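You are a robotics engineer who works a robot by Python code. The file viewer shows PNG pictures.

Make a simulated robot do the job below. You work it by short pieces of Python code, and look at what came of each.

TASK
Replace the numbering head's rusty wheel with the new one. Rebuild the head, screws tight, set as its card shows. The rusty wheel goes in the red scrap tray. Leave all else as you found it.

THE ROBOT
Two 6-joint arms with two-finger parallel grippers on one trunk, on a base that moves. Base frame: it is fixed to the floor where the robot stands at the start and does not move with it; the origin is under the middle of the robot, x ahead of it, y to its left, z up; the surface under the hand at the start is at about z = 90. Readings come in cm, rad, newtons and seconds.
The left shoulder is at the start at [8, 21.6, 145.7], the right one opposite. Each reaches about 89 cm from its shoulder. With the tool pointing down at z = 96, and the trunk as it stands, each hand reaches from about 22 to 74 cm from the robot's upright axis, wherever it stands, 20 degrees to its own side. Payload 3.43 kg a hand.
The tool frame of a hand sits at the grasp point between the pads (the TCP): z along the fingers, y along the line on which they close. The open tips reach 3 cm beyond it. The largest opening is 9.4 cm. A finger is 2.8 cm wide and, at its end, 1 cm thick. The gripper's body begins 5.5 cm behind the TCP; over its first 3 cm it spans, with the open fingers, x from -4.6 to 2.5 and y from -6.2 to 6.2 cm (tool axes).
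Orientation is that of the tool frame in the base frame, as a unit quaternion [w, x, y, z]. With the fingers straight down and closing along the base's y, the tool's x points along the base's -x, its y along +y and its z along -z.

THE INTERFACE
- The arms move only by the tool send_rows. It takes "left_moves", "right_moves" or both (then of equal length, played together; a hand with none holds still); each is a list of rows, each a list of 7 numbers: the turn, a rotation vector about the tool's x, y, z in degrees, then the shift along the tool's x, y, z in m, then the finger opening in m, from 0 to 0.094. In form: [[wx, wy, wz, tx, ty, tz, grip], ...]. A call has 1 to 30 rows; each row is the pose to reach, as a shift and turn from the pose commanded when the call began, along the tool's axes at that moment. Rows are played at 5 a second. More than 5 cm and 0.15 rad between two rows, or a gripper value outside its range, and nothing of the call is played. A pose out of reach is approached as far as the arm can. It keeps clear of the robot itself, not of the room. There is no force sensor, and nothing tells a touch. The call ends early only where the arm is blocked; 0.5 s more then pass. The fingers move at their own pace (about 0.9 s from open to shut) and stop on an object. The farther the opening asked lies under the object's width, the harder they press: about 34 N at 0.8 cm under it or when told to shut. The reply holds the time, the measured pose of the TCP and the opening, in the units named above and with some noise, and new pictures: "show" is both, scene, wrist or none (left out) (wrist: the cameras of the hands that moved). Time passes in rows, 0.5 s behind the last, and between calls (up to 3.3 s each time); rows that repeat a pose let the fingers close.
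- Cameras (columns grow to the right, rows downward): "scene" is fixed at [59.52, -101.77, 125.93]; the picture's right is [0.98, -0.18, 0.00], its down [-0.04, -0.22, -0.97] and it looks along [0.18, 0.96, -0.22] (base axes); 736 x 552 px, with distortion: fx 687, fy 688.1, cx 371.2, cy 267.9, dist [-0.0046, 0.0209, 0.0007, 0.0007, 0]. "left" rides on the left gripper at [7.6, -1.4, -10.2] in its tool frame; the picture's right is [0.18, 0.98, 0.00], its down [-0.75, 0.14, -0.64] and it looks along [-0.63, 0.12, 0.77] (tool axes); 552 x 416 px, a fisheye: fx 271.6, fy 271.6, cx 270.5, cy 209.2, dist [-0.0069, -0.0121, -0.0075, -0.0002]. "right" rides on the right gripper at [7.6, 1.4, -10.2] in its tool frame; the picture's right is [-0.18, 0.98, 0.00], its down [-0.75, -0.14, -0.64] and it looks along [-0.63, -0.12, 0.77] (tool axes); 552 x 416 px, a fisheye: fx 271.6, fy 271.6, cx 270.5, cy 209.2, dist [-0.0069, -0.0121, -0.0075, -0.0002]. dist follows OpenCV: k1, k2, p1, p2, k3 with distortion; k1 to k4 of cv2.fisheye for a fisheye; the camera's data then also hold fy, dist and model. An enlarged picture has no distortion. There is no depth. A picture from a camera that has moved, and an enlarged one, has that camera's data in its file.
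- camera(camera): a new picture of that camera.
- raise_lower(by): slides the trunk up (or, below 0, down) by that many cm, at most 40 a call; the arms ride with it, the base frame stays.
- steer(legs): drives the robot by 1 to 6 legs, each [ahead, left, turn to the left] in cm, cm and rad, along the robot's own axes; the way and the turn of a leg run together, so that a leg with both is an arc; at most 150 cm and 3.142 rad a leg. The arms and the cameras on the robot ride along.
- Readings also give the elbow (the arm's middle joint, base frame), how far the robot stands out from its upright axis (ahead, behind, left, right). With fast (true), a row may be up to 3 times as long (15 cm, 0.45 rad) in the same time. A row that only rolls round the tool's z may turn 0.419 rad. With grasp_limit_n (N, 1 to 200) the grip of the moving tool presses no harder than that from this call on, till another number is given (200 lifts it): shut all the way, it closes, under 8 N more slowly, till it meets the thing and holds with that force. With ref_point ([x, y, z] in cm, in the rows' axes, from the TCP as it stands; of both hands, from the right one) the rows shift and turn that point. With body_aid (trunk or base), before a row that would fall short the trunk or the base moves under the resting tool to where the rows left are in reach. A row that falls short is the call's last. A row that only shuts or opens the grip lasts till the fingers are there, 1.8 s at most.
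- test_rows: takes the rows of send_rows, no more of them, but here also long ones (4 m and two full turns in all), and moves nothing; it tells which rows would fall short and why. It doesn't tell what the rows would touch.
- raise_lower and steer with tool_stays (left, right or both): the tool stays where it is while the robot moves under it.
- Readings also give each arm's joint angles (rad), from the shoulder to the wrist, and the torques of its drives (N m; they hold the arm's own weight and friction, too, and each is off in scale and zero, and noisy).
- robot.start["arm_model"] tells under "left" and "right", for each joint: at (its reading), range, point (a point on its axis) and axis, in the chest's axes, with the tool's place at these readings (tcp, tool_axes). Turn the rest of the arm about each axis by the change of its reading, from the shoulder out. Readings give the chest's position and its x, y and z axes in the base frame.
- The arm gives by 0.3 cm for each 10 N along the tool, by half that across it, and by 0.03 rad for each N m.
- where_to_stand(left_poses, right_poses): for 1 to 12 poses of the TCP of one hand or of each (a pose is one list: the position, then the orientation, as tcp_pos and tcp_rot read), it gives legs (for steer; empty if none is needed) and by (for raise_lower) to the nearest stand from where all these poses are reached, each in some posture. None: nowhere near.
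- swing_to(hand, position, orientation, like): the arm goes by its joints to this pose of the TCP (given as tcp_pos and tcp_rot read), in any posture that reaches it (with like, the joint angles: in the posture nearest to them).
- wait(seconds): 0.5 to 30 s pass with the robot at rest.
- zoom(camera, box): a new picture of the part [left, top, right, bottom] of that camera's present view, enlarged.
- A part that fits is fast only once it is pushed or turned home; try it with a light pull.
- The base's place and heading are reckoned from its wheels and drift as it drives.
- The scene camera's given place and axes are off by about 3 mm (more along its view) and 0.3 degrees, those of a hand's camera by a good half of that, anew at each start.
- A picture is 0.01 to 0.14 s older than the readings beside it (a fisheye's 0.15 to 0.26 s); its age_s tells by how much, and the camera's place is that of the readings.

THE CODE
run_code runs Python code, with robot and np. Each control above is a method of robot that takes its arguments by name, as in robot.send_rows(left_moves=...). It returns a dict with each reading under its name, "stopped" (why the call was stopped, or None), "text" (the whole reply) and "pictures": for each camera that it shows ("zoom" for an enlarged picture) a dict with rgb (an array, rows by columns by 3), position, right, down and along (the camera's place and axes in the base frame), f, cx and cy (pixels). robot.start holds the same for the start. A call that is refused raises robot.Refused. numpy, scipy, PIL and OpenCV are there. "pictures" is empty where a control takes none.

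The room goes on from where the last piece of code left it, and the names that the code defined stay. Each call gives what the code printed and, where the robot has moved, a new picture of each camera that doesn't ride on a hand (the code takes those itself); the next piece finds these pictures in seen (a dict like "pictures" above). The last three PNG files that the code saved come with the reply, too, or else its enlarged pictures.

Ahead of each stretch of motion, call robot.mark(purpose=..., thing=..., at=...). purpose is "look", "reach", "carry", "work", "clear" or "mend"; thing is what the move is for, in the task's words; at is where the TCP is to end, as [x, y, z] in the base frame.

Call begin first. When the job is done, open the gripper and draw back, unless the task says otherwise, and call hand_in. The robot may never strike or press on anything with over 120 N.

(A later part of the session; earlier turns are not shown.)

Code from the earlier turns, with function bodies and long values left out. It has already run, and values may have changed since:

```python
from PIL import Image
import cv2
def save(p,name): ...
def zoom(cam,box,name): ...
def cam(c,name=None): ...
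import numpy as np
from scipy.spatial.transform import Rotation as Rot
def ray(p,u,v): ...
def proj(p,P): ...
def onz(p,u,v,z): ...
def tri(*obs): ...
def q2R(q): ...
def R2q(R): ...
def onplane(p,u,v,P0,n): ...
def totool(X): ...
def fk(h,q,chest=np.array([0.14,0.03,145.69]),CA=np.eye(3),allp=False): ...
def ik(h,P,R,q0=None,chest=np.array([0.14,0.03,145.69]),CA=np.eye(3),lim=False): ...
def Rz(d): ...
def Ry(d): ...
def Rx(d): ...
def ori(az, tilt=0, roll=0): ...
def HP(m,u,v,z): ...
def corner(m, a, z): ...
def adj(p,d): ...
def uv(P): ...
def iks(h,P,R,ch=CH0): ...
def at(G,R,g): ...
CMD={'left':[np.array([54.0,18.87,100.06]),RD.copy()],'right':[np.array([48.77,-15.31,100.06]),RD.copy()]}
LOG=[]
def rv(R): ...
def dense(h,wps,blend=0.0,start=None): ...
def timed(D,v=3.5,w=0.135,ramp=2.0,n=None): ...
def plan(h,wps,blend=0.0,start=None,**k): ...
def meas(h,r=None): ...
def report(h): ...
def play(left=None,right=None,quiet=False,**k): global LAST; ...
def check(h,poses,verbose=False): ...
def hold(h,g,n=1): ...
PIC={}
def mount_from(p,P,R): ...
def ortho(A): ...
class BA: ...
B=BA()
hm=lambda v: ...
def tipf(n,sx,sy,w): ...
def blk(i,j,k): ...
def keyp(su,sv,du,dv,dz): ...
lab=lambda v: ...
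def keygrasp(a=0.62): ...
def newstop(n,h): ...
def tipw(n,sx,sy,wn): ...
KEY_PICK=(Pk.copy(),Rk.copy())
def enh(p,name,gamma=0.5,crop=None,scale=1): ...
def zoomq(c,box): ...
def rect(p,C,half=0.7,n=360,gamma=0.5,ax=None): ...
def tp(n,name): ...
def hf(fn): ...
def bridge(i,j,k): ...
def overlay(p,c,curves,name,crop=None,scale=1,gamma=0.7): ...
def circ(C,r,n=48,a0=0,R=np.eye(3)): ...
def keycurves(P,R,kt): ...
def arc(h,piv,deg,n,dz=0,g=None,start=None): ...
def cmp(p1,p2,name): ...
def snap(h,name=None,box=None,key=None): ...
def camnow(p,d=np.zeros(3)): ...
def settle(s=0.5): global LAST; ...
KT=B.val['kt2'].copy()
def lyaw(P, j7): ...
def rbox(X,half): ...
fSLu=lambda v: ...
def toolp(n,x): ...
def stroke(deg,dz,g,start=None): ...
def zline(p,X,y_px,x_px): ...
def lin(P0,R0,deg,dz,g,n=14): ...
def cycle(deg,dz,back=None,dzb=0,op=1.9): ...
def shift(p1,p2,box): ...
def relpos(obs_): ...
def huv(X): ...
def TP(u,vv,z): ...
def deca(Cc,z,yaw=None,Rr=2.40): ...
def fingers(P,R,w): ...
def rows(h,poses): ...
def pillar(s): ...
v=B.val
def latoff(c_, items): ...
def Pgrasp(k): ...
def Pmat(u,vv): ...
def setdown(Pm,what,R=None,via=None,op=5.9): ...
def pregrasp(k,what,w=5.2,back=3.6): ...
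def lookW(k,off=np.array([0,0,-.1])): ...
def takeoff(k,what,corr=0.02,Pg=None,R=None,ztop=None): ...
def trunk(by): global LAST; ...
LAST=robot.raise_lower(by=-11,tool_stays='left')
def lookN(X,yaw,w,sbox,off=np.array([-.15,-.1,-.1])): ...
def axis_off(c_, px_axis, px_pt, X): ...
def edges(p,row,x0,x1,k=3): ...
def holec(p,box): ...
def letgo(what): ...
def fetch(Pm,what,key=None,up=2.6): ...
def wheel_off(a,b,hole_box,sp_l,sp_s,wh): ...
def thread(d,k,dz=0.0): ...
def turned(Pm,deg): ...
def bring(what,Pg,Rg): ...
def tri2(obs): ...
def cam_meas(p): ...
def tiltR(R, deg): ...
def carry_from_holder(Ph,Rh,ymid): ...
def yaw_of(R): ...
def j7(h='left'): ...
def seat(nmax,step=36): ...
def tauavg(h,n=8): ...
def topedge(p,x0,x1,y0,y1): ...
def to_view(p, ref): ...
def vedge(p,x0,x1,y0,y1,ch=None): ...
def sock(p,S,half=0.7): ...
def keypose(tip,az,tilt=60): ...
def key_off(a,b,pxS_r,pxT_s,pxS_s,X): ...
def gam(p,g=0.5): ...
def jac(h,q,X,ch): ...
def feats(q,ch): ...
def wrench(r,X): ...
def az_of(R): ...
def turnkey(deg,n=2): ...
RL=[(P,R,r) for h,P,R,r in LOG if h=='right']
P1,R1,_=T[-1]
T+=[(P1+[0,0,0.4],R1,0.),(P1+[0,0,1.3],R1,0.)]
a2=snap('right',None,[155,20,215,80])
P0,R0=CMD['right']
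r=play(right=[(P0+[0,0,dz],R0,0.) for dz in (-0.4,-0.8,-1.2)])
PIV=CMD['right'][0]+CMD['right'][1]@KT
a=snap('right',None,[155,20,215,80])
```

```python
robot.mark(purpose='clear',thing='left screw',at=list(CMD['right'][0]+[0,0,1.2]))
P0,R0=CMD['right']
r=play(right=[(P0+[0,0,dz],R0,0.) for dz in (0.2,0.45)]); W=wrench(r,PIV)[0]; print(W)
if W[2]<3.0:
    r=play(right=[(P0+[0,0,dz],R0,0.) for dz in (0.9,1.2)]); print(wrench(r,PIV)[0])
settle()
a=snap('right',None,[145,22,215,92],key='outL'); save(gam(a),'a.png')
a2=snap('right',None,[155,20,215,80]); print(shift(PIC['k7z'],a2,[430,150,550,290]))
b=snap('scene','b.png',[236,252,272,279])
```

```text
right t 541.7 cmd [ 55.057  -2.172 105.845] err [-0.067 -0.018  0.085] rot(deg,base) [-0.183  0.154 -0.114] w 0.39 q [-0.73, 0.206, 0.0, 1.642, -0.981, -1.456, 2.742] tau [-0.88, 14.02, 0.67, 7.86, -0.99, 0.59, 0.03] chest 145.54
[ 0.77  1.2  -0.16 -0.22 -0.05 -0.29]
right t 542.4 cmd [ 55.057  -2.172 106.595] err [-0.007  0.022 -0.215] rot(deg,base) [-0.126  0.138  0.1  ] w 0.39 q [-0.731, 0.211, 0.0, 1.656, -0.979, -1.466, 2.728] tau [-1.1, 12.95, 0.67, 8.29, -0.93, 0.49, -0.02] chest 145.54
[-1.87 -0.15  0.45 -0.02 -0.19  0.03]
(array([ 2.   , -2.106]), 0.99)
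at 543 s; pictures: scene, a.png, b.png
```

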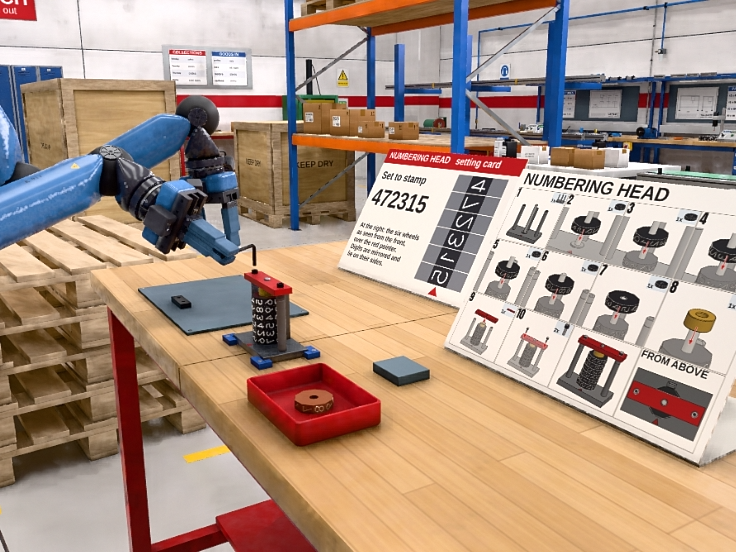

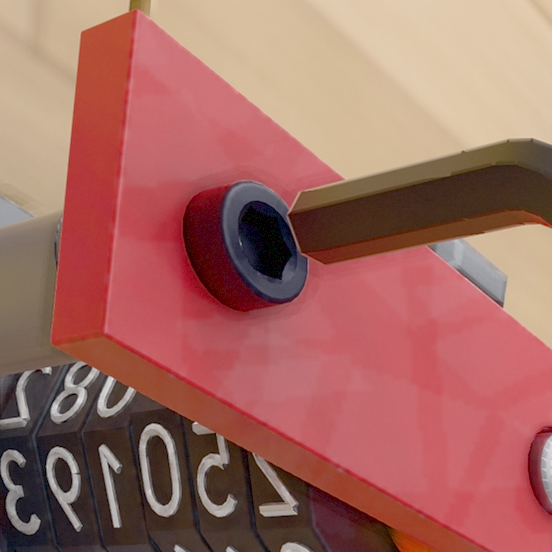

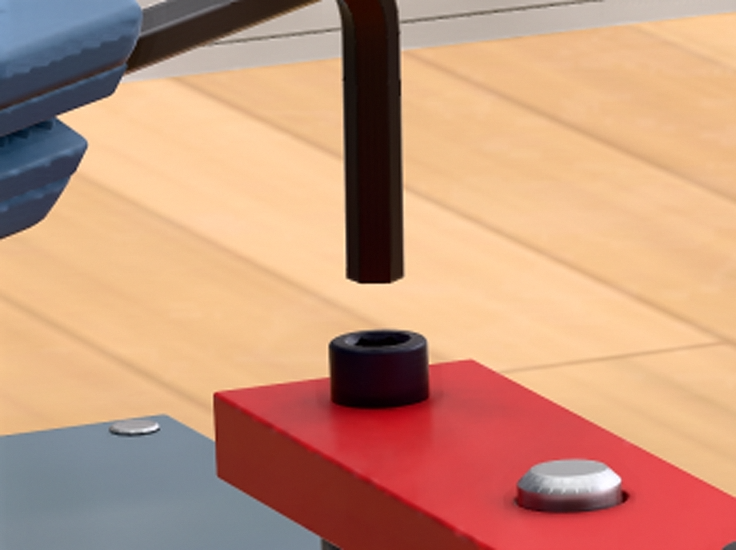

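```python
ca=camnow(a); S=onz(ca,266,241,101.47); Image.fromarray(sock(a,S)).save('c.png')
tipR2=np.array([63.82,-5.77,101.12])
Pk,Rk=keypose(tipR2+[0,0,0.72],26)
robot.mark(purpose='carry',thing='hex key to the right screw',at=list(Pk))
t0=CMD['right'][0]+CMD['right'][1]@KT
wp=[keypose(t0+(tipR2+[0,0,1.3]-t0)*s+[0,0,0.3*np.sin(np.pi*s)],-30.5+56.5*s) for s in (0.25,0.5,0.75,0.97)]
T=plan('right',wp+[(Pk,Rk)],blend=0.2); check('right',T); print([np.round(t[0]+t[1]@KT,1).tolist() for t in T])
play(right=T); settle()
a=snap('right',None,[155,20,215,80]); save(gam(a),'a.png')
b=snap('scene','b.png',[262,268,298,295])
```

```text
check right 10 rows; margin 0.308 err 0.0 max dq 0.27 end q [-0.012  0.18   0.     1.688  0.482 -0.925  1.033]
[[60.5, 3.1, 102.3], [60.9, 2.3, 102.4], [61.3, 1.1, 102.5], [61.7, 0.0, 102.6], [62.1, -1.2, 102.7], [62.5, -2.3, 102.6], [63.0, -3.5, 102.6], [63.4, -4.6, 102.5], [63.7, -5.5, 102.4], [63.8, -5.8, 101.8]]
right t 545.4 cmd [ 65.511 -13.285 106.145] err [0.109 0.105 0.075] rot(deg,base) [-0.088  0.191 -0.261] w 0.39 q [-0.016, 0.18, 0.0, 1.691, 0.471, -0.927, 1.045] tau [-0.94, 13.29, 0.71, 8.9, 0.48, 1.17, 0.05] chest 145.6
at 546 s; pictures: scene, c.png, a.png, b.png
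```

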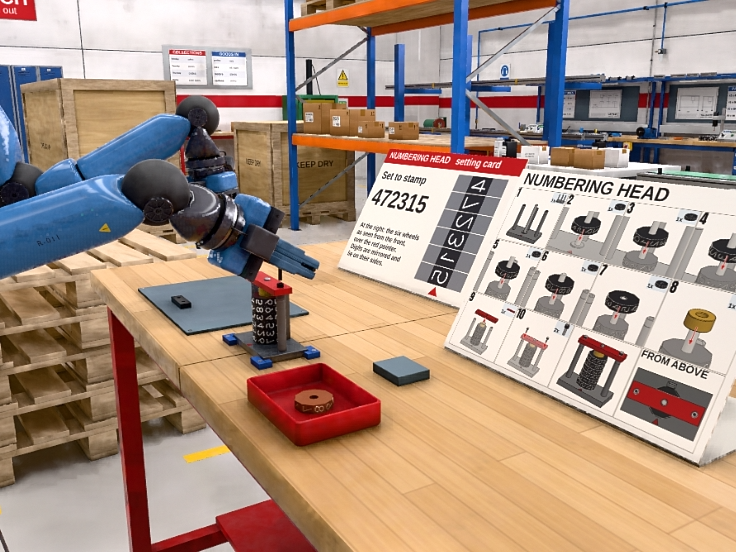

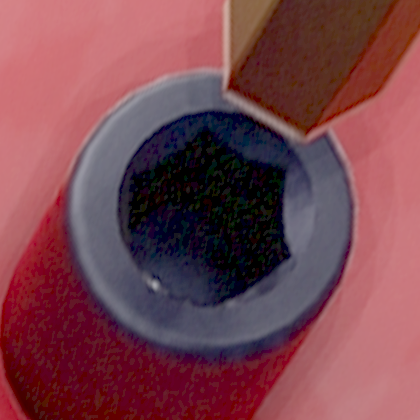

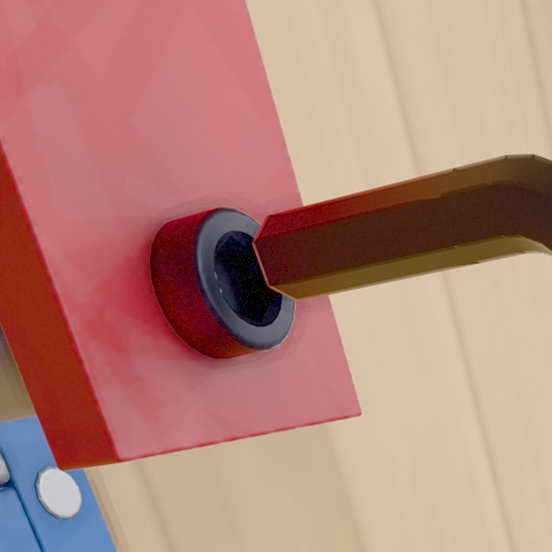

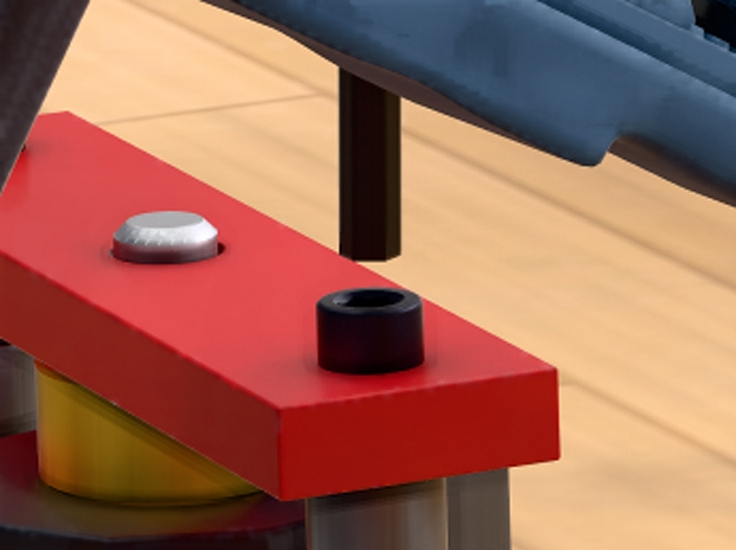

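```python
ca=camnow(a); cb=B.camof(v,b,'scene'); X=np.array([63.85,-5.68,101.47])
tipc=a['cmd'][0]+a['cmd'][1]@KT
d,res=relpos([(cb,(370.5,255),(370,299),X),(ca,(283.5,257),(247,279),tipc-[0,0,.2])]); print(d,res)
S=onz(ca,247,279,tipc[2]-d[2]); im=np.ascontiguousarray(sock(a,S))
for k in range(6):
    t=np.radians(56+60*k); cv2.circle(im,(int(210-300*0.33*np.sin(t)),int(210-300*0.33*np.cos(t))),2,(0,255,0),-1)
Image.fromarray(im).save('a.png')
```

```text
[0.035 0.109 0.403] [ 1.32  -1.301 -1.579  0.286]
at 546 s; pictures: a.png
```

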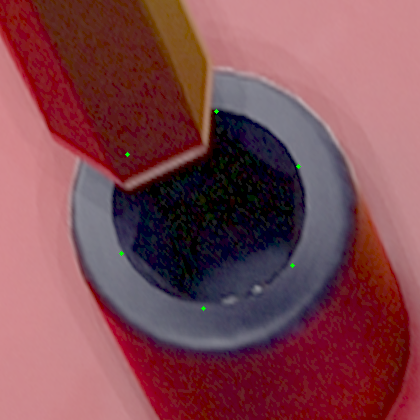

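```python
P0,R0=CMD['right']
play(right=[(P0+[-0.02,-0.06,-0.22],R0,0.)]); settle()
a=snap('right',None,[155,20,215,80]); save(gam(a),'a.png')
b=snap('scene','b.png',[262,268,298,295])
```

```text
right t 546.4 cmd [ 65.491 -13.345 105.925] err [0.069 0.175 0.015] rot(deg,base) [ 0.079  0.271 -0.266] w 0.39 q [-0.014, 0.178, 0.0, 1.684, 0.476, -0.922, 1.04] tau [-0.64, 13.23, 0.63, 8.76, 0.56, 1.14, 0.01] chest 145.6
at 547 s; pictures: scene, a.png, b.png
```

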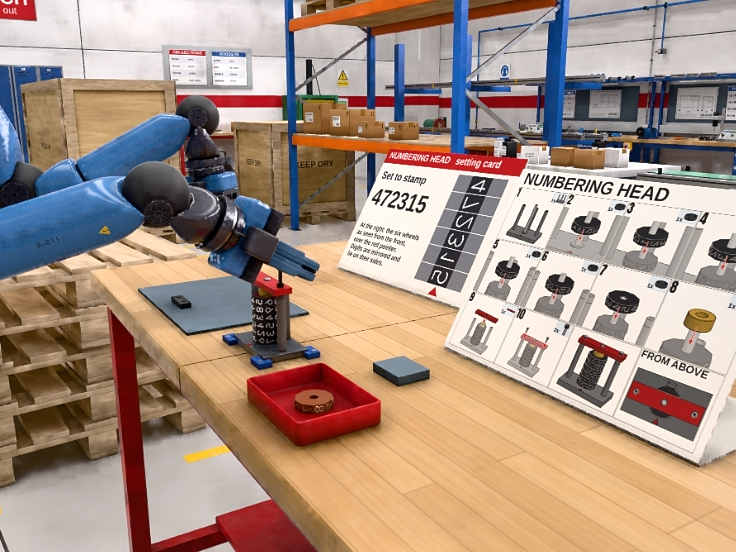

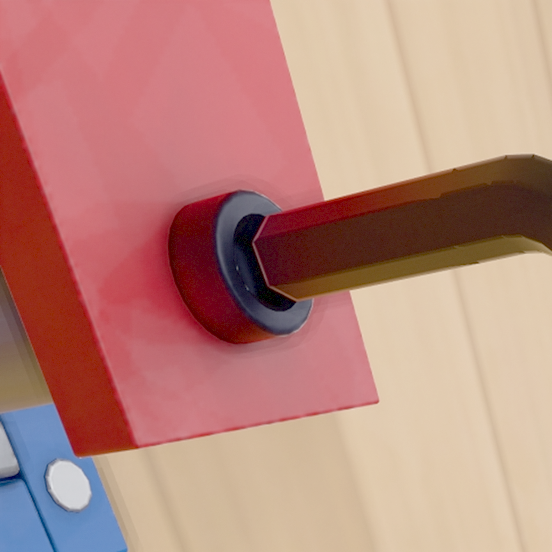

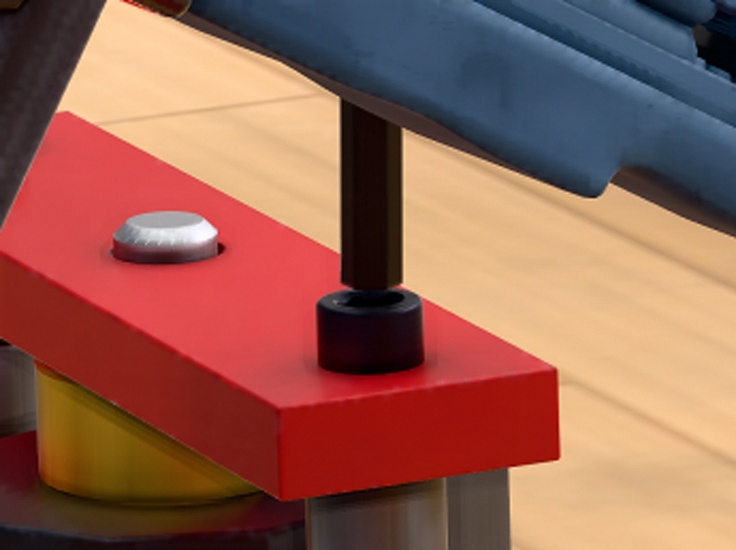

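```python
robot.mark(purpose='work',thing='right screw',at=list(CMD['right'][0]+[0,0,-0.54]))
P0,R0=CMD['right']
r=play(right=[(P0+[-0.015,-0.01,dz],R0,0.) for dz in (-0.2,-0.4,-0.54)])
PIV=CMD['right'][0]+CMD['right'][1]@KT; print(PIV,wrench(r,PIV))
a=snap('right',None,[155,20,215,80],key='inR'); save(gam(a),'a.png')
b=snap('scene','b.png',[262,268,298,295])
for d_ in (-50,-60,-70,-78):
    P,R=arc('right',PIV,d_,1)[0][:2]; q,e,m=ik('right',P,R,LAST['right_joint angles']); print(d_,np.round(P,1),np.round(q,2),round(m,2),round(e,4))
```

```text
right t 547.7 cmd [ 65.476 -13.355 105.385] err [ 0.134  0.045 -0.055] rot(deg,base) [ 0.075  0.156 -0.367] w 0.39 q [-0.014, 0.175, 0.0, 1.67, 0.485, -0.904, 1.03] tau [-1.11, 12.66, 0.58, 7.76, 0.58, 0.53, -0.04] chest 145.6
[ 63.785  -5.84  101.08 ] (array([-0.13,  0.82, -1.62,  0.07,  0.15,  0.14]), array([-0.56, -0.85, -0.11, -1.03,  0.02, -0.5 , -0.03]), np.float64(0.25))
-50 [ 59.1 -12.  105.4] [-0.45  0.1   0.    1.77 -0.8  -1.17  2.49] 0.51 0.0
-60 [ 58.1 -11.1 105.4] [-0.52  0.15  0.    1.7  -0.93 -1.34  2.66] 0.34 0.0
-70 [ 57.3 -10.  105.4] [-0.58  0.23  0.    1.59 -1.01 -1.51  2.81] 0.19 0.0
-78 [ 56.8  -9.1 105.4] [-0.61  0.3   0.    1.49 -1.05 -1.64  2.92] 0.08 0.0
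at 548 s; pictures: scene, a.png, b.png
```

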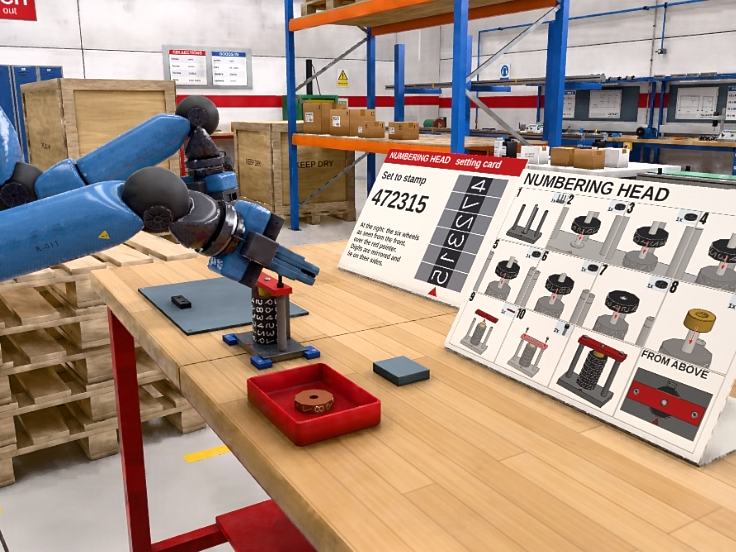

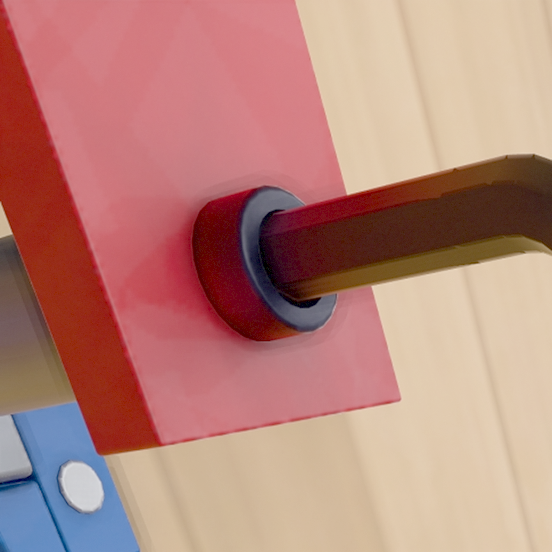

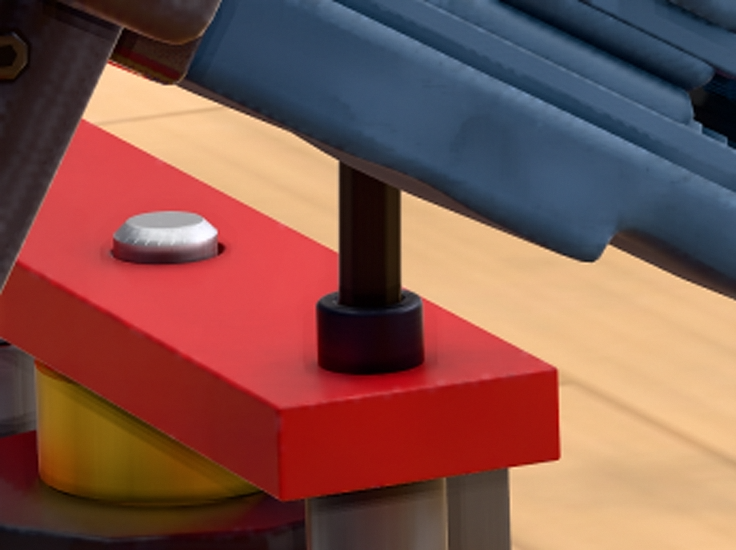

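```python
b0=snap('scene',None,[226,240,306,300])
W=turnkey(-32,5)
for k in range(3):
    if W[5]<-1.15 or np.hypot(W[0],W[1])>11: break
    W=turnkey(-11,2)
a=snap('right',None,[155,20,215,80]); save(gam(a),'a.png')
b=snap('scene','b.png',[226,240,306,300])
print(shift(PIC['k7z'],a,[430,150,550,290]))
```

```text
az -6.0 rot err [-0.22 -0.27  0.36] tip err [0.12 0.08 0.02] w 0.39 W [-2.19  0.78 -2.14  0.33  0.14 -0.34] dt [-0.09 -2.05  0.03 -1.31  0.54 -0.79  0.24]
az -17.0 rot err [-0.31 -0.56  0.16] tip err [ 0.04  0.12 -0.  ] w 0.39 W [-4.91  1.53 -2.54  0.15 -0.07 -0.75] dt [-0.78 -3.35  0.03 -1.49  0.62 -1.08  0.17]
az -28.0 rot err [-0.25 -0.54  0.54] tip err [0.11 0.06 0.05] w 0.39 W [-2.91  3.06 -3.81  0.09 -0.11 -1.02] dt [-1.13 -2.79 -0.02 -1.8   0.89 -0.99  0.27]
az -39.0 rot err [-0.38 -0.22  0.67] tip err [ 0.12 -0.04  0.09] w 0.39 W [-2.52  3.51 -3.84  0.22 -0.09 -0.98] dt [-1.27 -2.38  0.01 -1.37  1.22 -0.85  0.32]
(array([-66.991,   8.167], dtype=float32), 0.92)
at 551 s; pictures: scene, a.png, b.png
```

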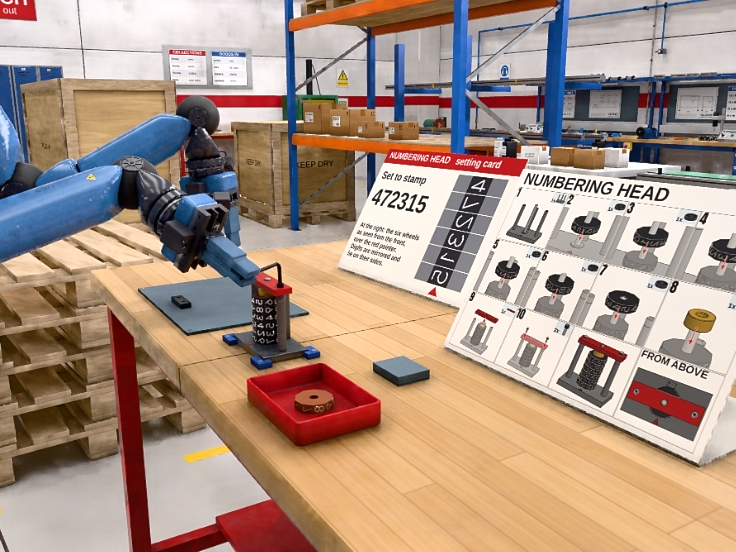

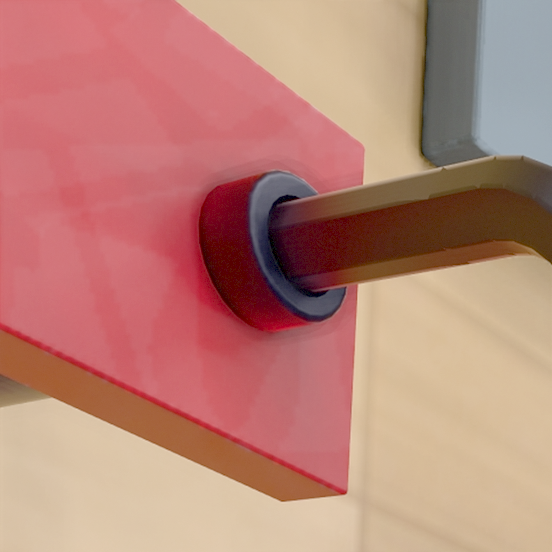

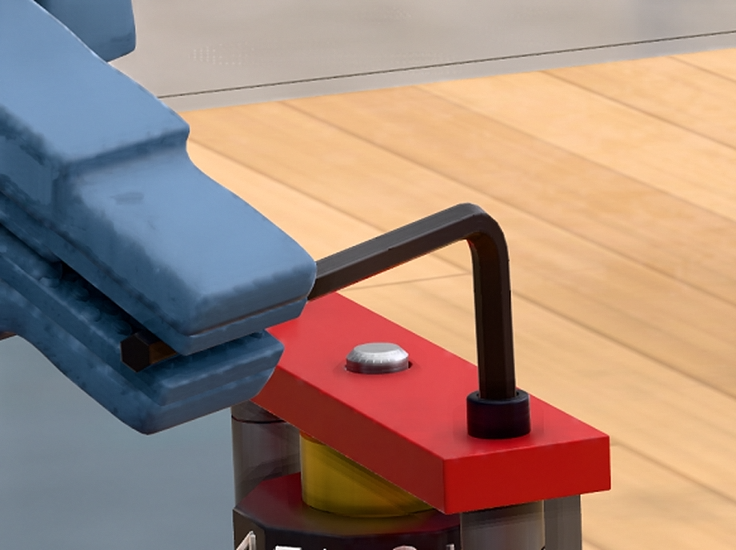

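```python
now=snap('scene',None,[262,268,298,295],key='R_tight')
for k in ('k4s','k5s','k6s','k7s'): print(k,PIC[k]['f'],PIC[k]['cx'],PIC[k]['cy'])
print(now['f'],now['cx'],now['cy'])
ims=[to_view(PIC[k],now) for k in ('k4s','k5s','k6s')]+[now]
M=np.vstack([np.hstack([gam(i,0.6)['rgb'][190:400,90:450] for i in ims[j:j+2]]) for j in (0,2)])
Image.fromarray(cv2.resize(M,None,fx=1.5,fy=1.5,interpolation=cv2.INTER_CUBIC)).save('a.png')
```

```text
k4s 6309.3 1205.7 209.9
k5s 10652.3 1782.3 64.5
k6s 10652.3 1782.3 64.5
k7s 10652.3 2186.1 312.9
10652.3 1782.3 64.5
at 551 s; pictures: a.png
```

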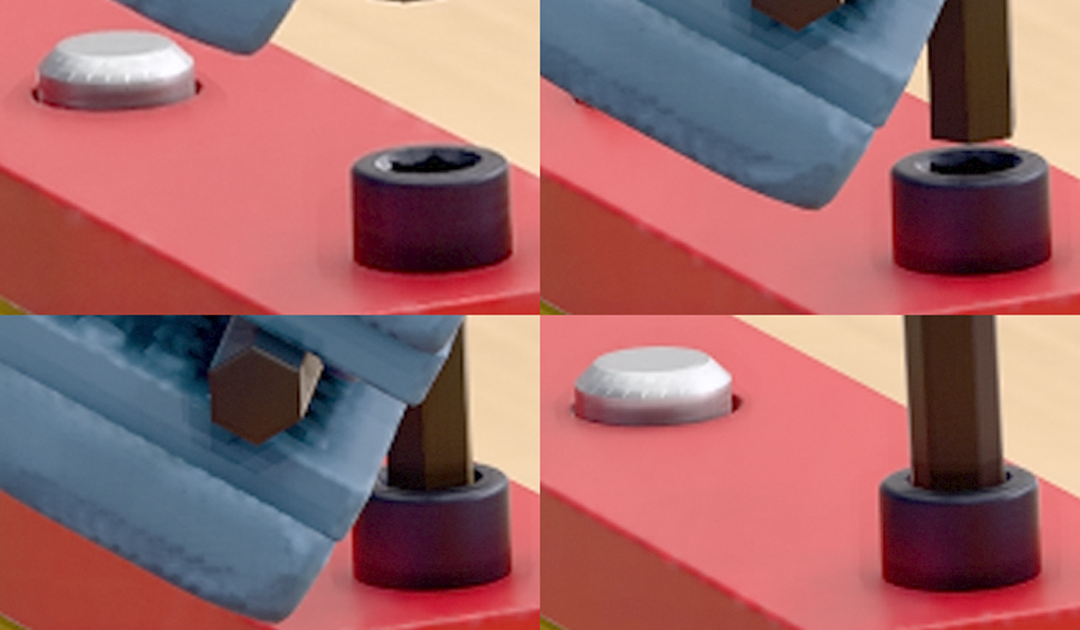

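```python
robot.mark(purpose='clear',thing='right screw',at=list(CMD['right'][0]+[0,0,1.2]))
T=arc('right',PIV,6.5,1); P0,R0,_=T[-1]
r=play(right=T+[(P0+[0,0,dz],R0,0.) for dz in (0.25,0.55)]); W=wrench(r,PIV)[0]; print(W)
if W[2]<3.0:
    r=play(right=[(P0+[0,0,dz],R0,0.) for dz in (1.0,1.4)]); print(wrench(r,PIV)[0])
settle()
a=snap('right',None,[145,22,215,92],key='outR'); save(gam(a),'a.png')
b=snap('scene','b.png',[262,268,298,295],key='R_tight2')
```

```text
right t 552.3 cmd [ 58.261 -11.208 105.935] err [-0.111  0.158 -0.215] rot(deg,base) [ 0.    -0.045 -0.212] w 0.39 q [-0.517, 0.15, 0.0, 1.717, -0.909, -1.33, 2.63] tau [-0.86, 12.35, 0.64, 7.99, -0.92, 0.72, 0.05] chest 145.66
[ 0.45  0.56 -0.72 -0.16 -0.22 -0.18]
right t 553.1 cmd [ 58.261 -11.208 106.785] err [-0.021  0.158 -0.125] rot(deg,base) [ 0.088  0.003 -0.185] w 0.39 q [-0.517, 0.157, 0.0, 1.735, -0.904, -1.344, 2.611] tau [-0.37, 13.16, 0.68, 7.98, -0.92, 0.74, 0.01] chest 145.66
[ 1.76  0.2  -0.64 -0.14  0.01 -0.13]
at 554 s; pictures: scene, a.png, b.png
```

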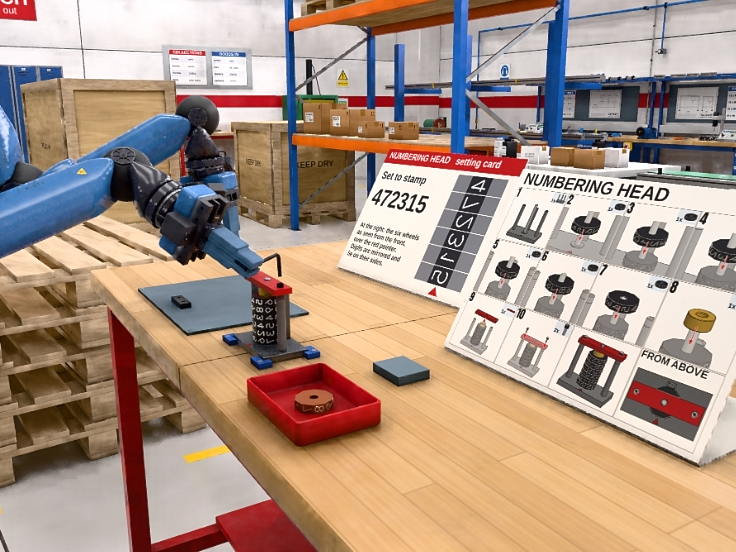

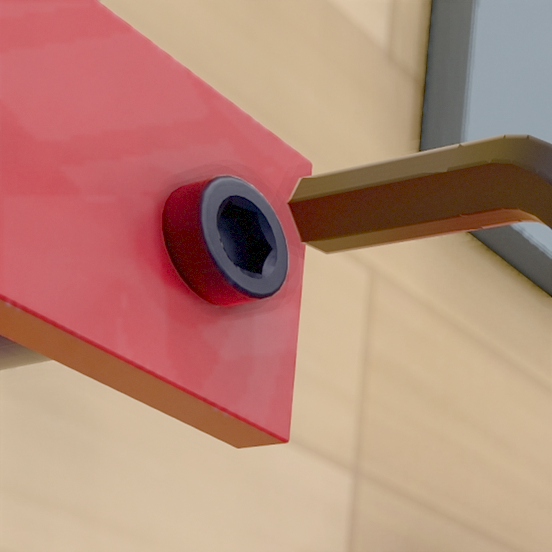

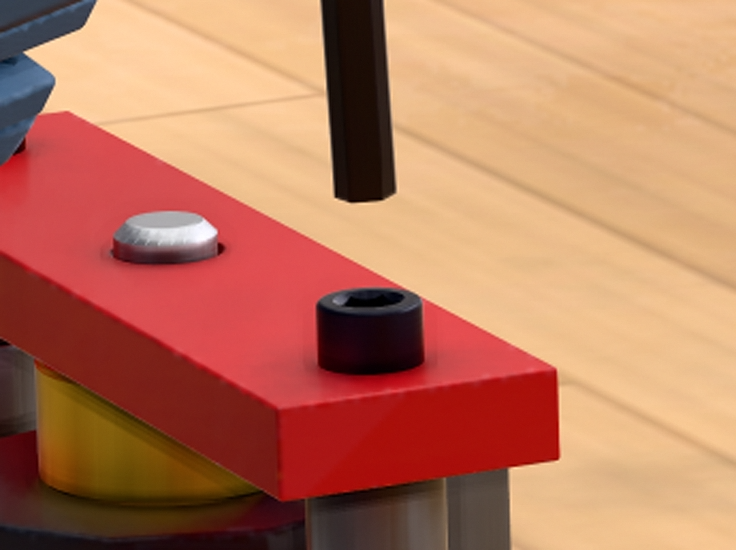

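```python
now=PIC['R_tight2']
P_={'k5s':PIC['k5s'],'k4s':to_view(PIC['k4s'],now),'seated':to_view(PIC['seated_s'],now),'now':now}
def sh(p1,p2,box):
    s,c=shift(p1,p2,box); return np.round(s,2),c
for k,p in P_.items():
    s=sh(now,p,[310,280,430,382]); dx=int(round(s[0][0]))
    print(k,'head',s,'spindle',sh(now,p,[108,205,225,245]),'top edge',vedge(p,362+dx,380+dx,280,294,0),'bottom',vedge(p,362+dx,380+dx,366,382,0),'bridge end',sh(now,p,[270,385,575,505]),'pillar+spacer',sh(now,p,[25,440,260,520]))
ca=camnow(a); S=onz(ca,244,237,101.47); Image.fromarray(sock(a,S)).save('c.png')
save(PIC['k5s'],'a.png')
```

```text
k5s head (array([6.77, 0.65], dtype=float32), 0.93) spindle (array([499.19, 305.  ]), 0.63) top edge 284.96 bottom 374.28 bridge end (array([ 7.15, -0.23], dtype=float32), 0.97) pillar+spacer (array([ 1.05, -0.35], dtype=float32), 0.99)
k4s head (array([ 7.19, -1.36], dtype=float32), 0.99) spindle (array([ 1.43, -0.42], dtype=float32), 0.93) top edge 286.69 bottom 372.72 bridge end (array([ 7.81, -1.69], dtype=float32), 0.97) pillar+spacer (array([ 1.09, -2.17], dtype=float32), 0.93)
seated head (array([11.05, -2.04], dtype=float32), 0.96) spindle (array([-6.84, -2.74], dtype=float32), 0.79) top edge 286.67 bottom 371.78 bridge end (array([11.94, -2.33], dtype=float32), 0.95) pillar+spacer (array([ 6.61, -1.89], dtype=float32), 0.97)
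now head (array([ 0.  , -0.01], dtype=float32), 1.0) spindle (array([-0., -0.], dtype=float32), 1.0) top edge 287.73 bottom 374.64 bridge end (array([0.01, 0.01], dtype=float32), 1.0) pillar+spacer (array([-0., -0.], dtype=float32), 1.0)
at 554 s; pictures: c.png, a.png
```

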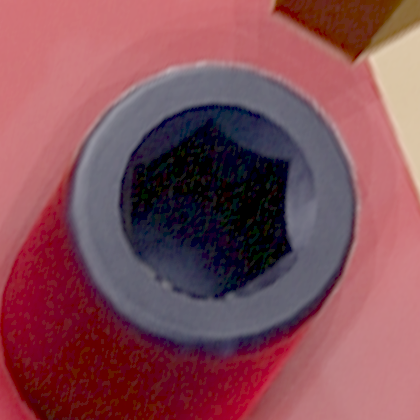

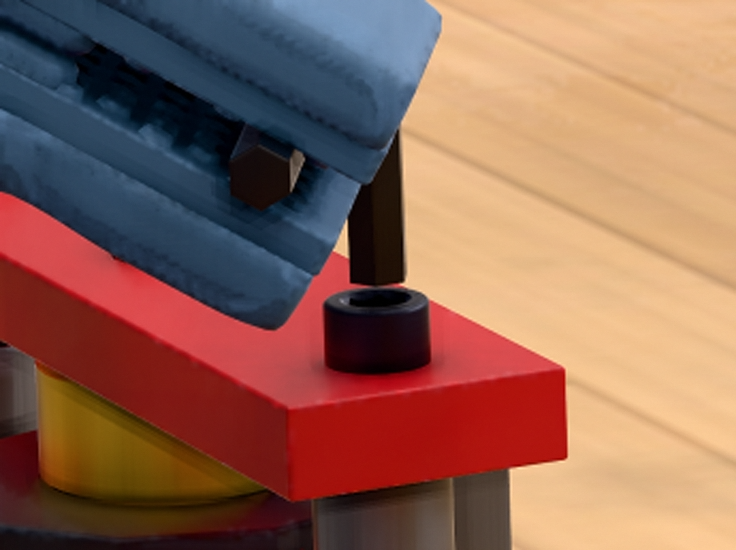

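```python
a=snap('right',None,[155,20,215,80]); cmp(PIC['k7z'],a,'a.png')
f=snap('right','b.png')
PK,RK=KEY_PICK[0],KEY_PICK[1]
P0,R0=CMD['right']
T=plan('right',[(P0+[1.0,-2.5,2.5],ori(-22,58,82)),(np.array([64,-16,111.]),ori(0,52,45)),(np.array([69.5,-16,106.5]),ori(12,38,-45)),(PK+[-0.6,-0.6,5],ori(21,31,-86)),(PK+[0,0,2.5],RK),(PK+[0,0,0.9],RK)],blend=0.6)
check('right',T)
KB=KT-3.1*np.array([0,-0.866,0.5])
for P,R,g in T[::2]: print(np.round(P,1),'tip',np.round(P+R@KT,1),'bend',np.round(P+R@KB,1),'cam',np.round(P+R@[7.6,1.4,-10.2],1))
for k in ('k1','k1z','k1s','k1f','k1sf','k1b','k2f','k2b','k2s','k2f2','k2b2','k2s2','k3f','k3s'):
    p=PIC[k]; print(k,p['f'],p['cx'],p['cy'],p.get('cmd',[None])[0])
```

```text
check right 32 rows; margin 0.446 err 0.0 max dq 0.21 end q [-0.113  0.754  0.     0.63   0.172 -0.883 -1.913]
[ 58.4 -11.5 107.1] tip [ 63.7  -6.  102.7] bend [ 63.7  -6.  105.8] cam [ 55.3  -0.7 113.3]
[ 59.2 -13.5 109.1] tip [ 63.   -7.4 103.9] bend [ 63.2  -7.2 107. ] cam [ 54.4  -3.1 114.8]
[ 60.5 -14.3 109.7] tip [ 62.7  -8.4 103.5] bend [ 62.9  -7.6 106.5] cam [ 53.8  -4.4 114.4]
[ 61.9 -15.  110.2] tip [ 62.4  -9.7 103.1] bend [ 62.7  -8.5 106. ] cam [ 53.4  -6.1 113.9]
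[ 63.2 -15.6 110.7] tip [ 62.3 -11.5 103. ] bend [ 62.4  -9.8 105.6] cam [ 53.2  -8.2 113.8]
[ 64.4 -16.  110.7] tip [ 62.5 -13.5 102.5] bend [ 62.3 -11.4 104.8] cam [ 53.1 -10.4 113.1]
[ 65.2 -16.  110. ] tip [ 62.9 -15.3 101.5] bend [ 62.3 -13.  103.4] cam [ 53.1 -12.3 111.8]
[ 66.  -16.  109.3] tip [ 63.7 -17.3 100.9] bend [ 62.6 -14.8 102.4] cam [ 53.4 -14.5 110.8]
[ 66.9 -16.  108.7] tip [ 64.9 -19.2 100.7] bend [ 63.3 -16.7 101.7] cam [ 54.2 -16.7 110.2]
[ 67.7 -16.  108. ] tip [ 66.4 -20.8 100.7] bend [ 64.4 -18.6 101.4] cam [ 55.4 -18.9 110. ]
[ 68.5 -16.  107.3] tip [ 68.3 -22.2 101. ] bend [ 65.9 -20.3 101.3] cam [ 57.  -20.9 110.1]
[ 69.4 -16.  106.6] tip [ 70.4 -23.1 101.5] bend [ 67.6 -21.7 101.6] cam [ 59.  -22.4 110.5]
[ 70.8 -14.9 104.5] tip [ 73.4 -22.3 100.3] bend [ 70.4 -21.5 100.3] cam [ 62.1 -22.9 109.4]
[ 72.4 -13.6 102. ] tip [ 76.7 -20.7  98.9] bend [ 73.6 -20.6  98.7] cam [ 65.6 -22.7 108.1]
[ 73.9 -12.4  99.6] tip [ 79.7 -18.6  97.3] bend [ 76.7 -19.2  97.2] cam [ 69.3 -21.8 106.8]
[ 75.1 -11.3  95.4] tip [ 81.9 -16.6  93.6] bend [ 79.  -17.8  93.6] cam [ 72.1 -20.7 103.5]
k1 271.6 270.5 209.2 [ 72.    -11.533  99.467]
k1z 624.4 211.5 572.9 [ 72.    -11.533  99.467]
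k1s 3788.6 291.9 -121.6 None
k1f 1281.1 278.4 546.4 [ 72.    -11.533  99.467]
k1sf 6314.6 562.9 -157.0 None
k1b 919.0 392.9 944.2 [ 72.    -11.533  99.467]
k2f 1257.9 330.1 596.8 [ 74.203 -11.604  95.403]
k2b 888.9 436.2 930.9 [ 74.203 -11.604  95.403]
k2s 6317.9 333.3 -432.8 None
k2f2 1257.9 330.1 596.8 [ 74.203 -11.604  95.403]
k2b2 888.9 436.2 930.9 [ 74.203 -11.604  95.403]
k2s2 6317.9 333.3 -432.8 None
k3f 573.5 292.6 592.5 [ 75.147 -11.252  93.616]
k3s 5619.4 255.1 -464.6 None
at 554 s; pictures: a.png, b.png
```

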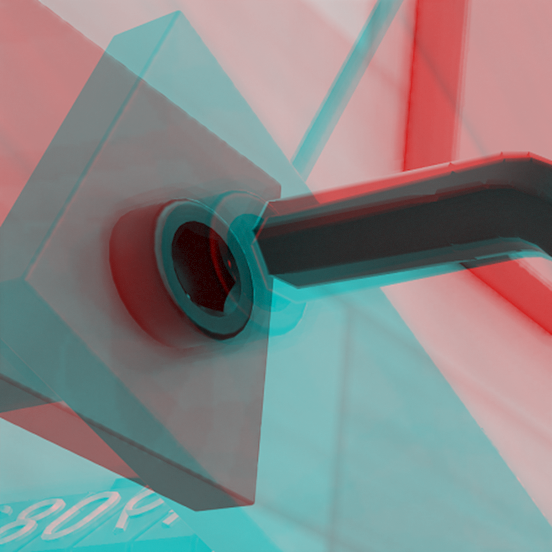

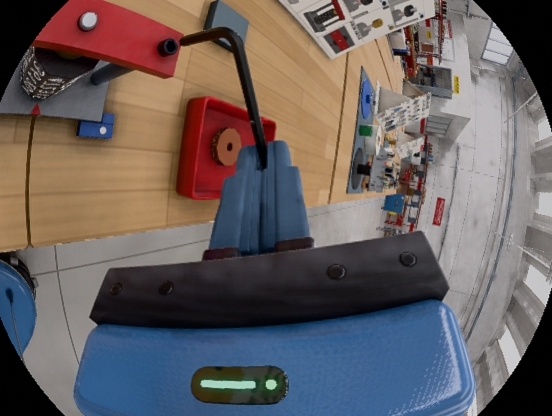

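```python
robot.mark(purpose='carry',thing='hex key',at=list(PK))
play(right=T); settle()
def same_zoom(cam,p):
    # box that reproduces an earlier enlarged picture roughly
    full=robot.camera(camera=cam)['pictures'][cam]; H,W=np.asarray(p['rgb']).shape[:2]; s=full['f']/p['f']
    return [full['cx']-p['cx']*s,full['cy']-p['cy']*s,full['cx']+(W-p['cx'])*s,full['cy']+(H-p['cy'])*s]
bx=same_zoom('scene',PIC['k3s']); print(bx)
b=snap('scene','b.png',bx); save(PIC['k3s'],'c.png')
a=snap('right','a.png',[120,0,380,260])
```

```text
right t 560.8 cmd [ 75.147 -11.252  94.516] err [0.053 0.172 0.184] rot(deg,base) [-0.065  0.173  0.089] w 0.39 q [-0.115, 0.749, 0.0, 0.646, 0.168, -0.894, -1.908] tau [-0.79, 21.24, 0.66, 8.21, 0.13, 0.65, 0.02] chest 145.64
[340.0127380147347, 324.6996939175001, 429.99245115136847, 391.93996867993025]
at 561 s; pictures: scene, b.png, c.png, a.png
```

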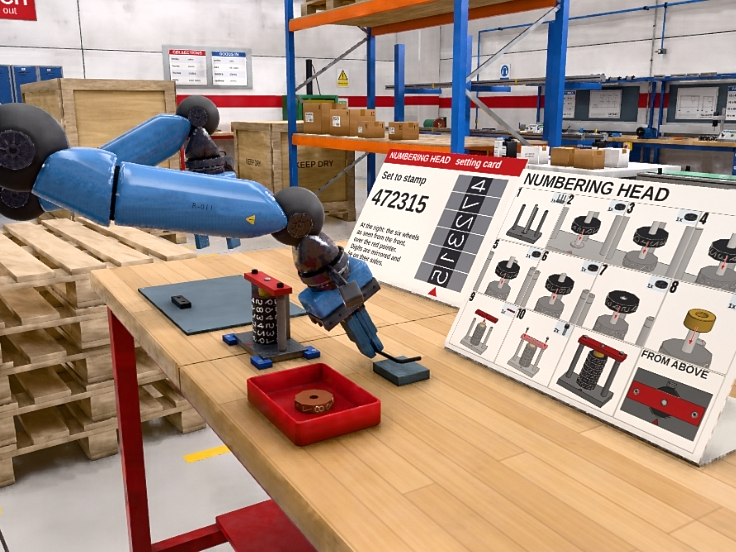

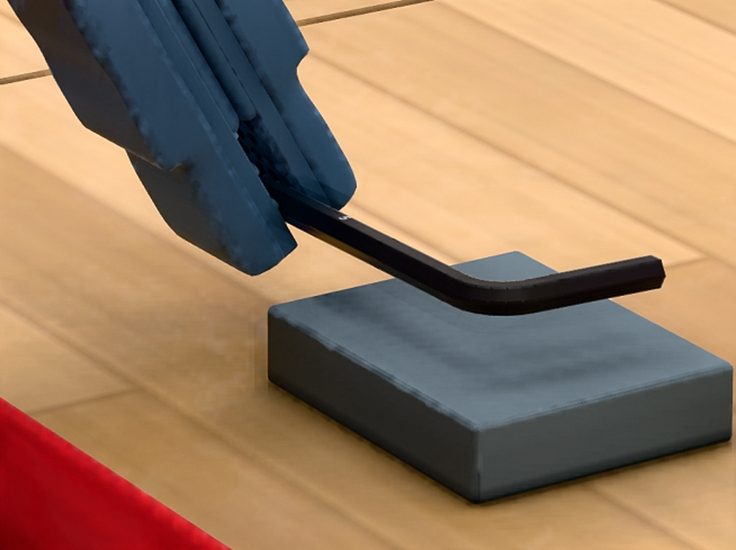

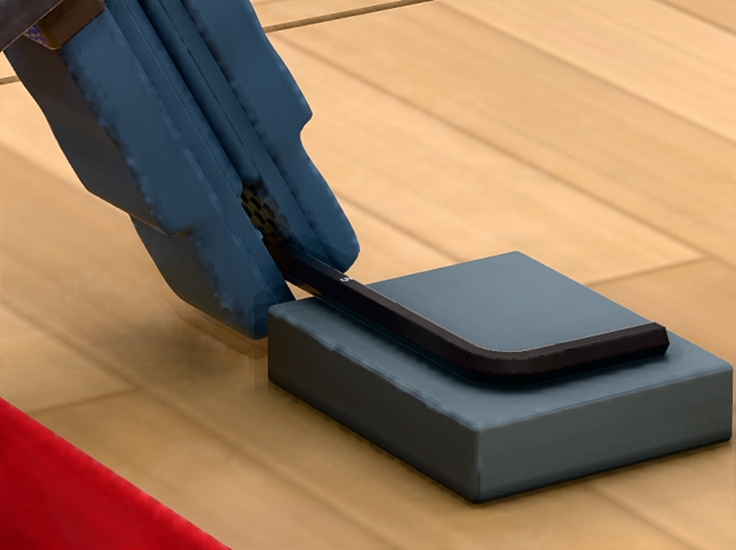

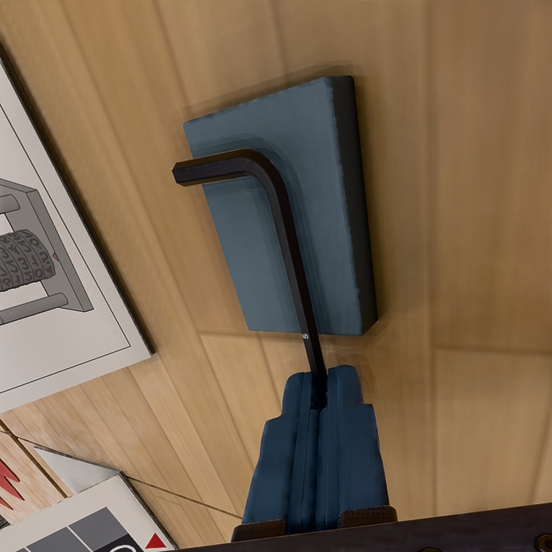

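```python
P0,R0=CMD['right']
r=play(right=[(np.r_[P0[:2]+[0.0,-0.05],z],R0,0.) for z in (94.1,93.75,93.53)])
b=snap('scene','b.png',bx); cmp(PIC['k3s'],b,'c.png')
```

```text
right t 562.3 cmd [ 75.147 -11.302  93.53 ] err [0.113 0.132 0.04 ] rot(deg,base) [-0.035  0.019  0.081] w 0.39 q [-0.113, 0.782, 0.0, 0.548, 0.178, -0.829, -1.925] tau [-0.7, 20.14, 0.65, 7.32, 0.11, 0.36, 0.03] chest 145.64
at 562 s; pictures: scene, b.png, c.png
```

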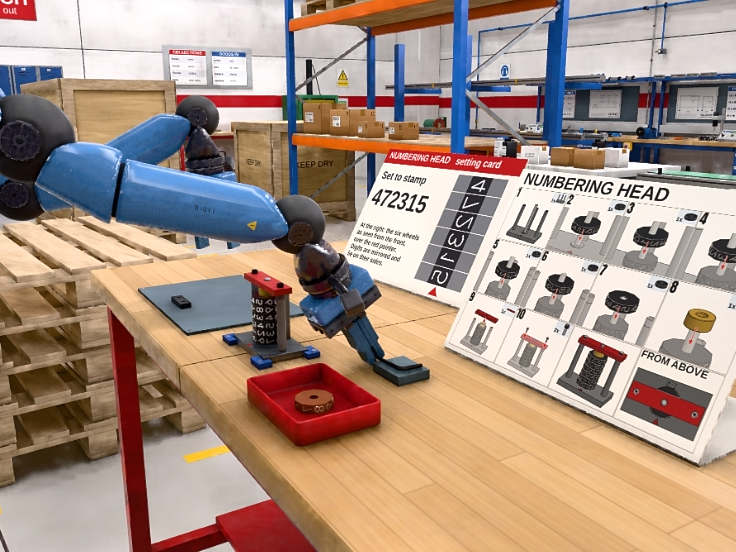

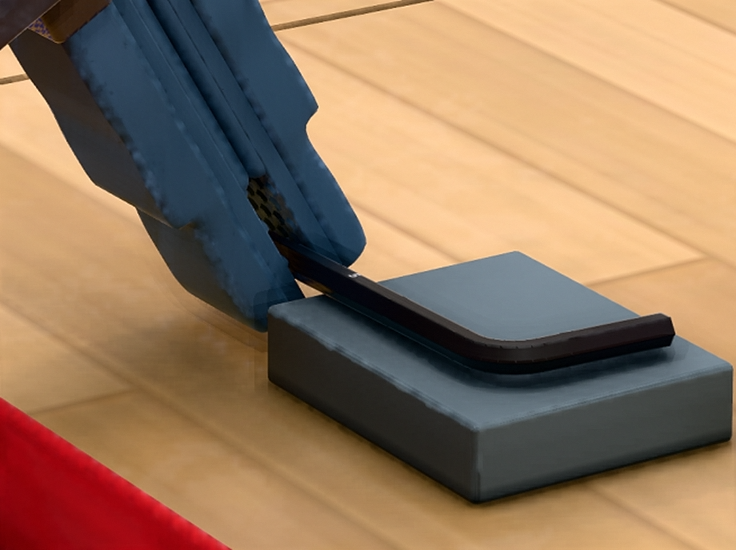

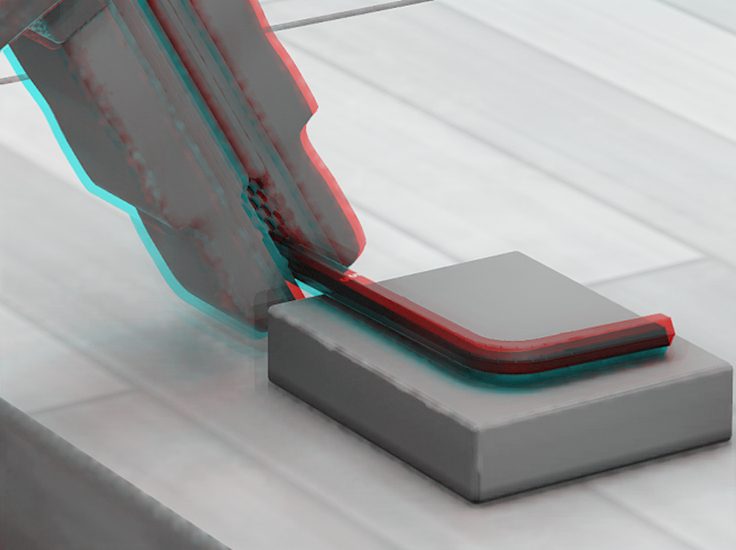

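```python
P0,R0=CMD['right']; zt_=R0[:,2]
Pend=np.array([58.,-24.,106.])
robot.mark(purpose='clear',thing='hex key',at=list(Pend))
P1=P0+[0,0,-0.03]
play(right=[(P1,R0,1.15),(P1-0.5*zt_,R0,1.15),(P1-1.6*zt_,R0,1.15)],quiet=True)
b=snap('scene','b.png',bx)
T=plan('right',[(P1-6*zt_,R0),(np.array([66.,-17.,104.]),ori(18,30,-80)),(Pend,ori(10,30,-70))],blend=1.0)
T=[(p,r,1.15 if i<2 else 6.0) for i,(p,r,g) in enumerate(T)]
check('right',T); print([np.round(t[0],1).tolist() for t in T])
```

```text
check right 10 rows; margin 0.413 err 0.0 max dq 0.19 end q [ 0.105  0.202  0.     1.899  0.139 -1.594 -1.462]
[[74.0, -11.7, 95.6], [73.0, -12.2, 97.5], [71.1, -13.3, 99.7], [69.1, -14.8, 101.4], [67.0, -16.3, 103.1], [64.8, -18.0, 104.3], [62.5, -20.0, 104.9], [60.3, -22.0, 105.4], [58.6, -23.5, 105.9], [58.0, -24.0, 106.0]]
at 564 s; pictures: scene, b.png
```

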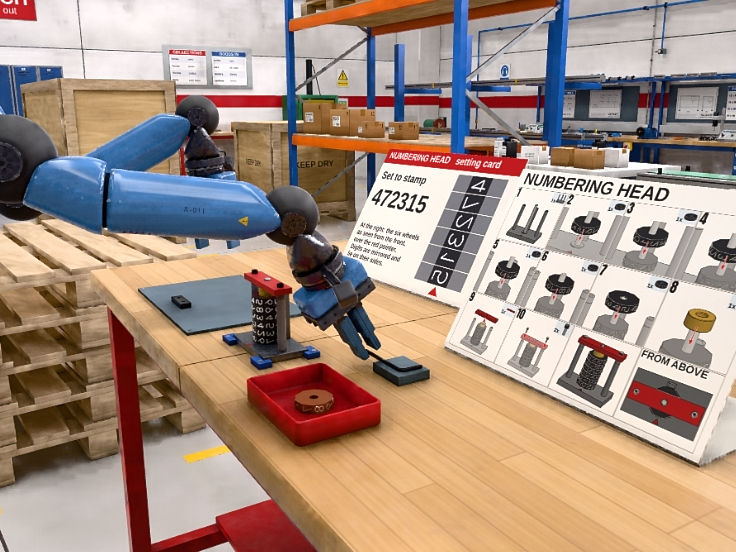

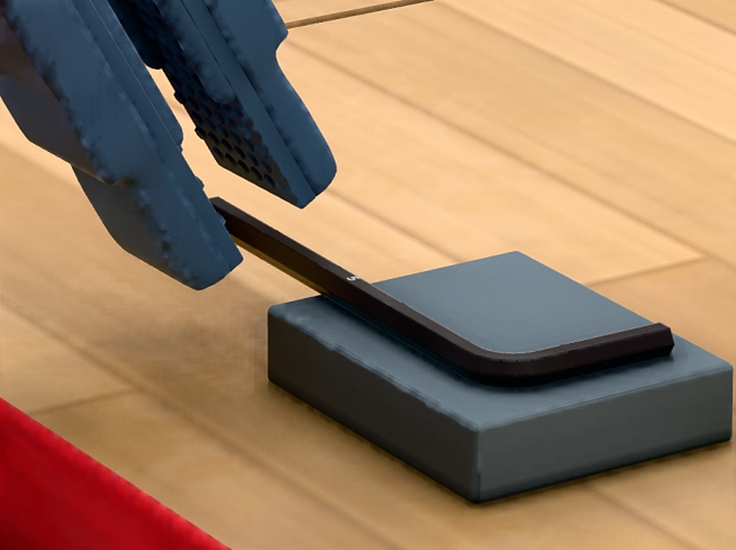

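```python
play(right=T); settle()
a=snap('scene','a.png',[205,255,365,375])
b=snap('scene','b.png',[230,330,450,450])
c=snap('right','c.png')
```

```text
right t 566.3 cmd [ 58. -24. 106.] err [-0.05  0.09  0.1 ] rot(deg,base) [-0.003  0.059  0.099] w 5.95 q [0.105, 0.201, 0.0, 1.904, 0.14, -1.6, -1.461] tau [-0.81, 13.56, 0.69, 7.67, 0.12, 0.77, -0.07] chest 145.62
at 567 s; pictures: scene, a.png, b.png, c.png
```

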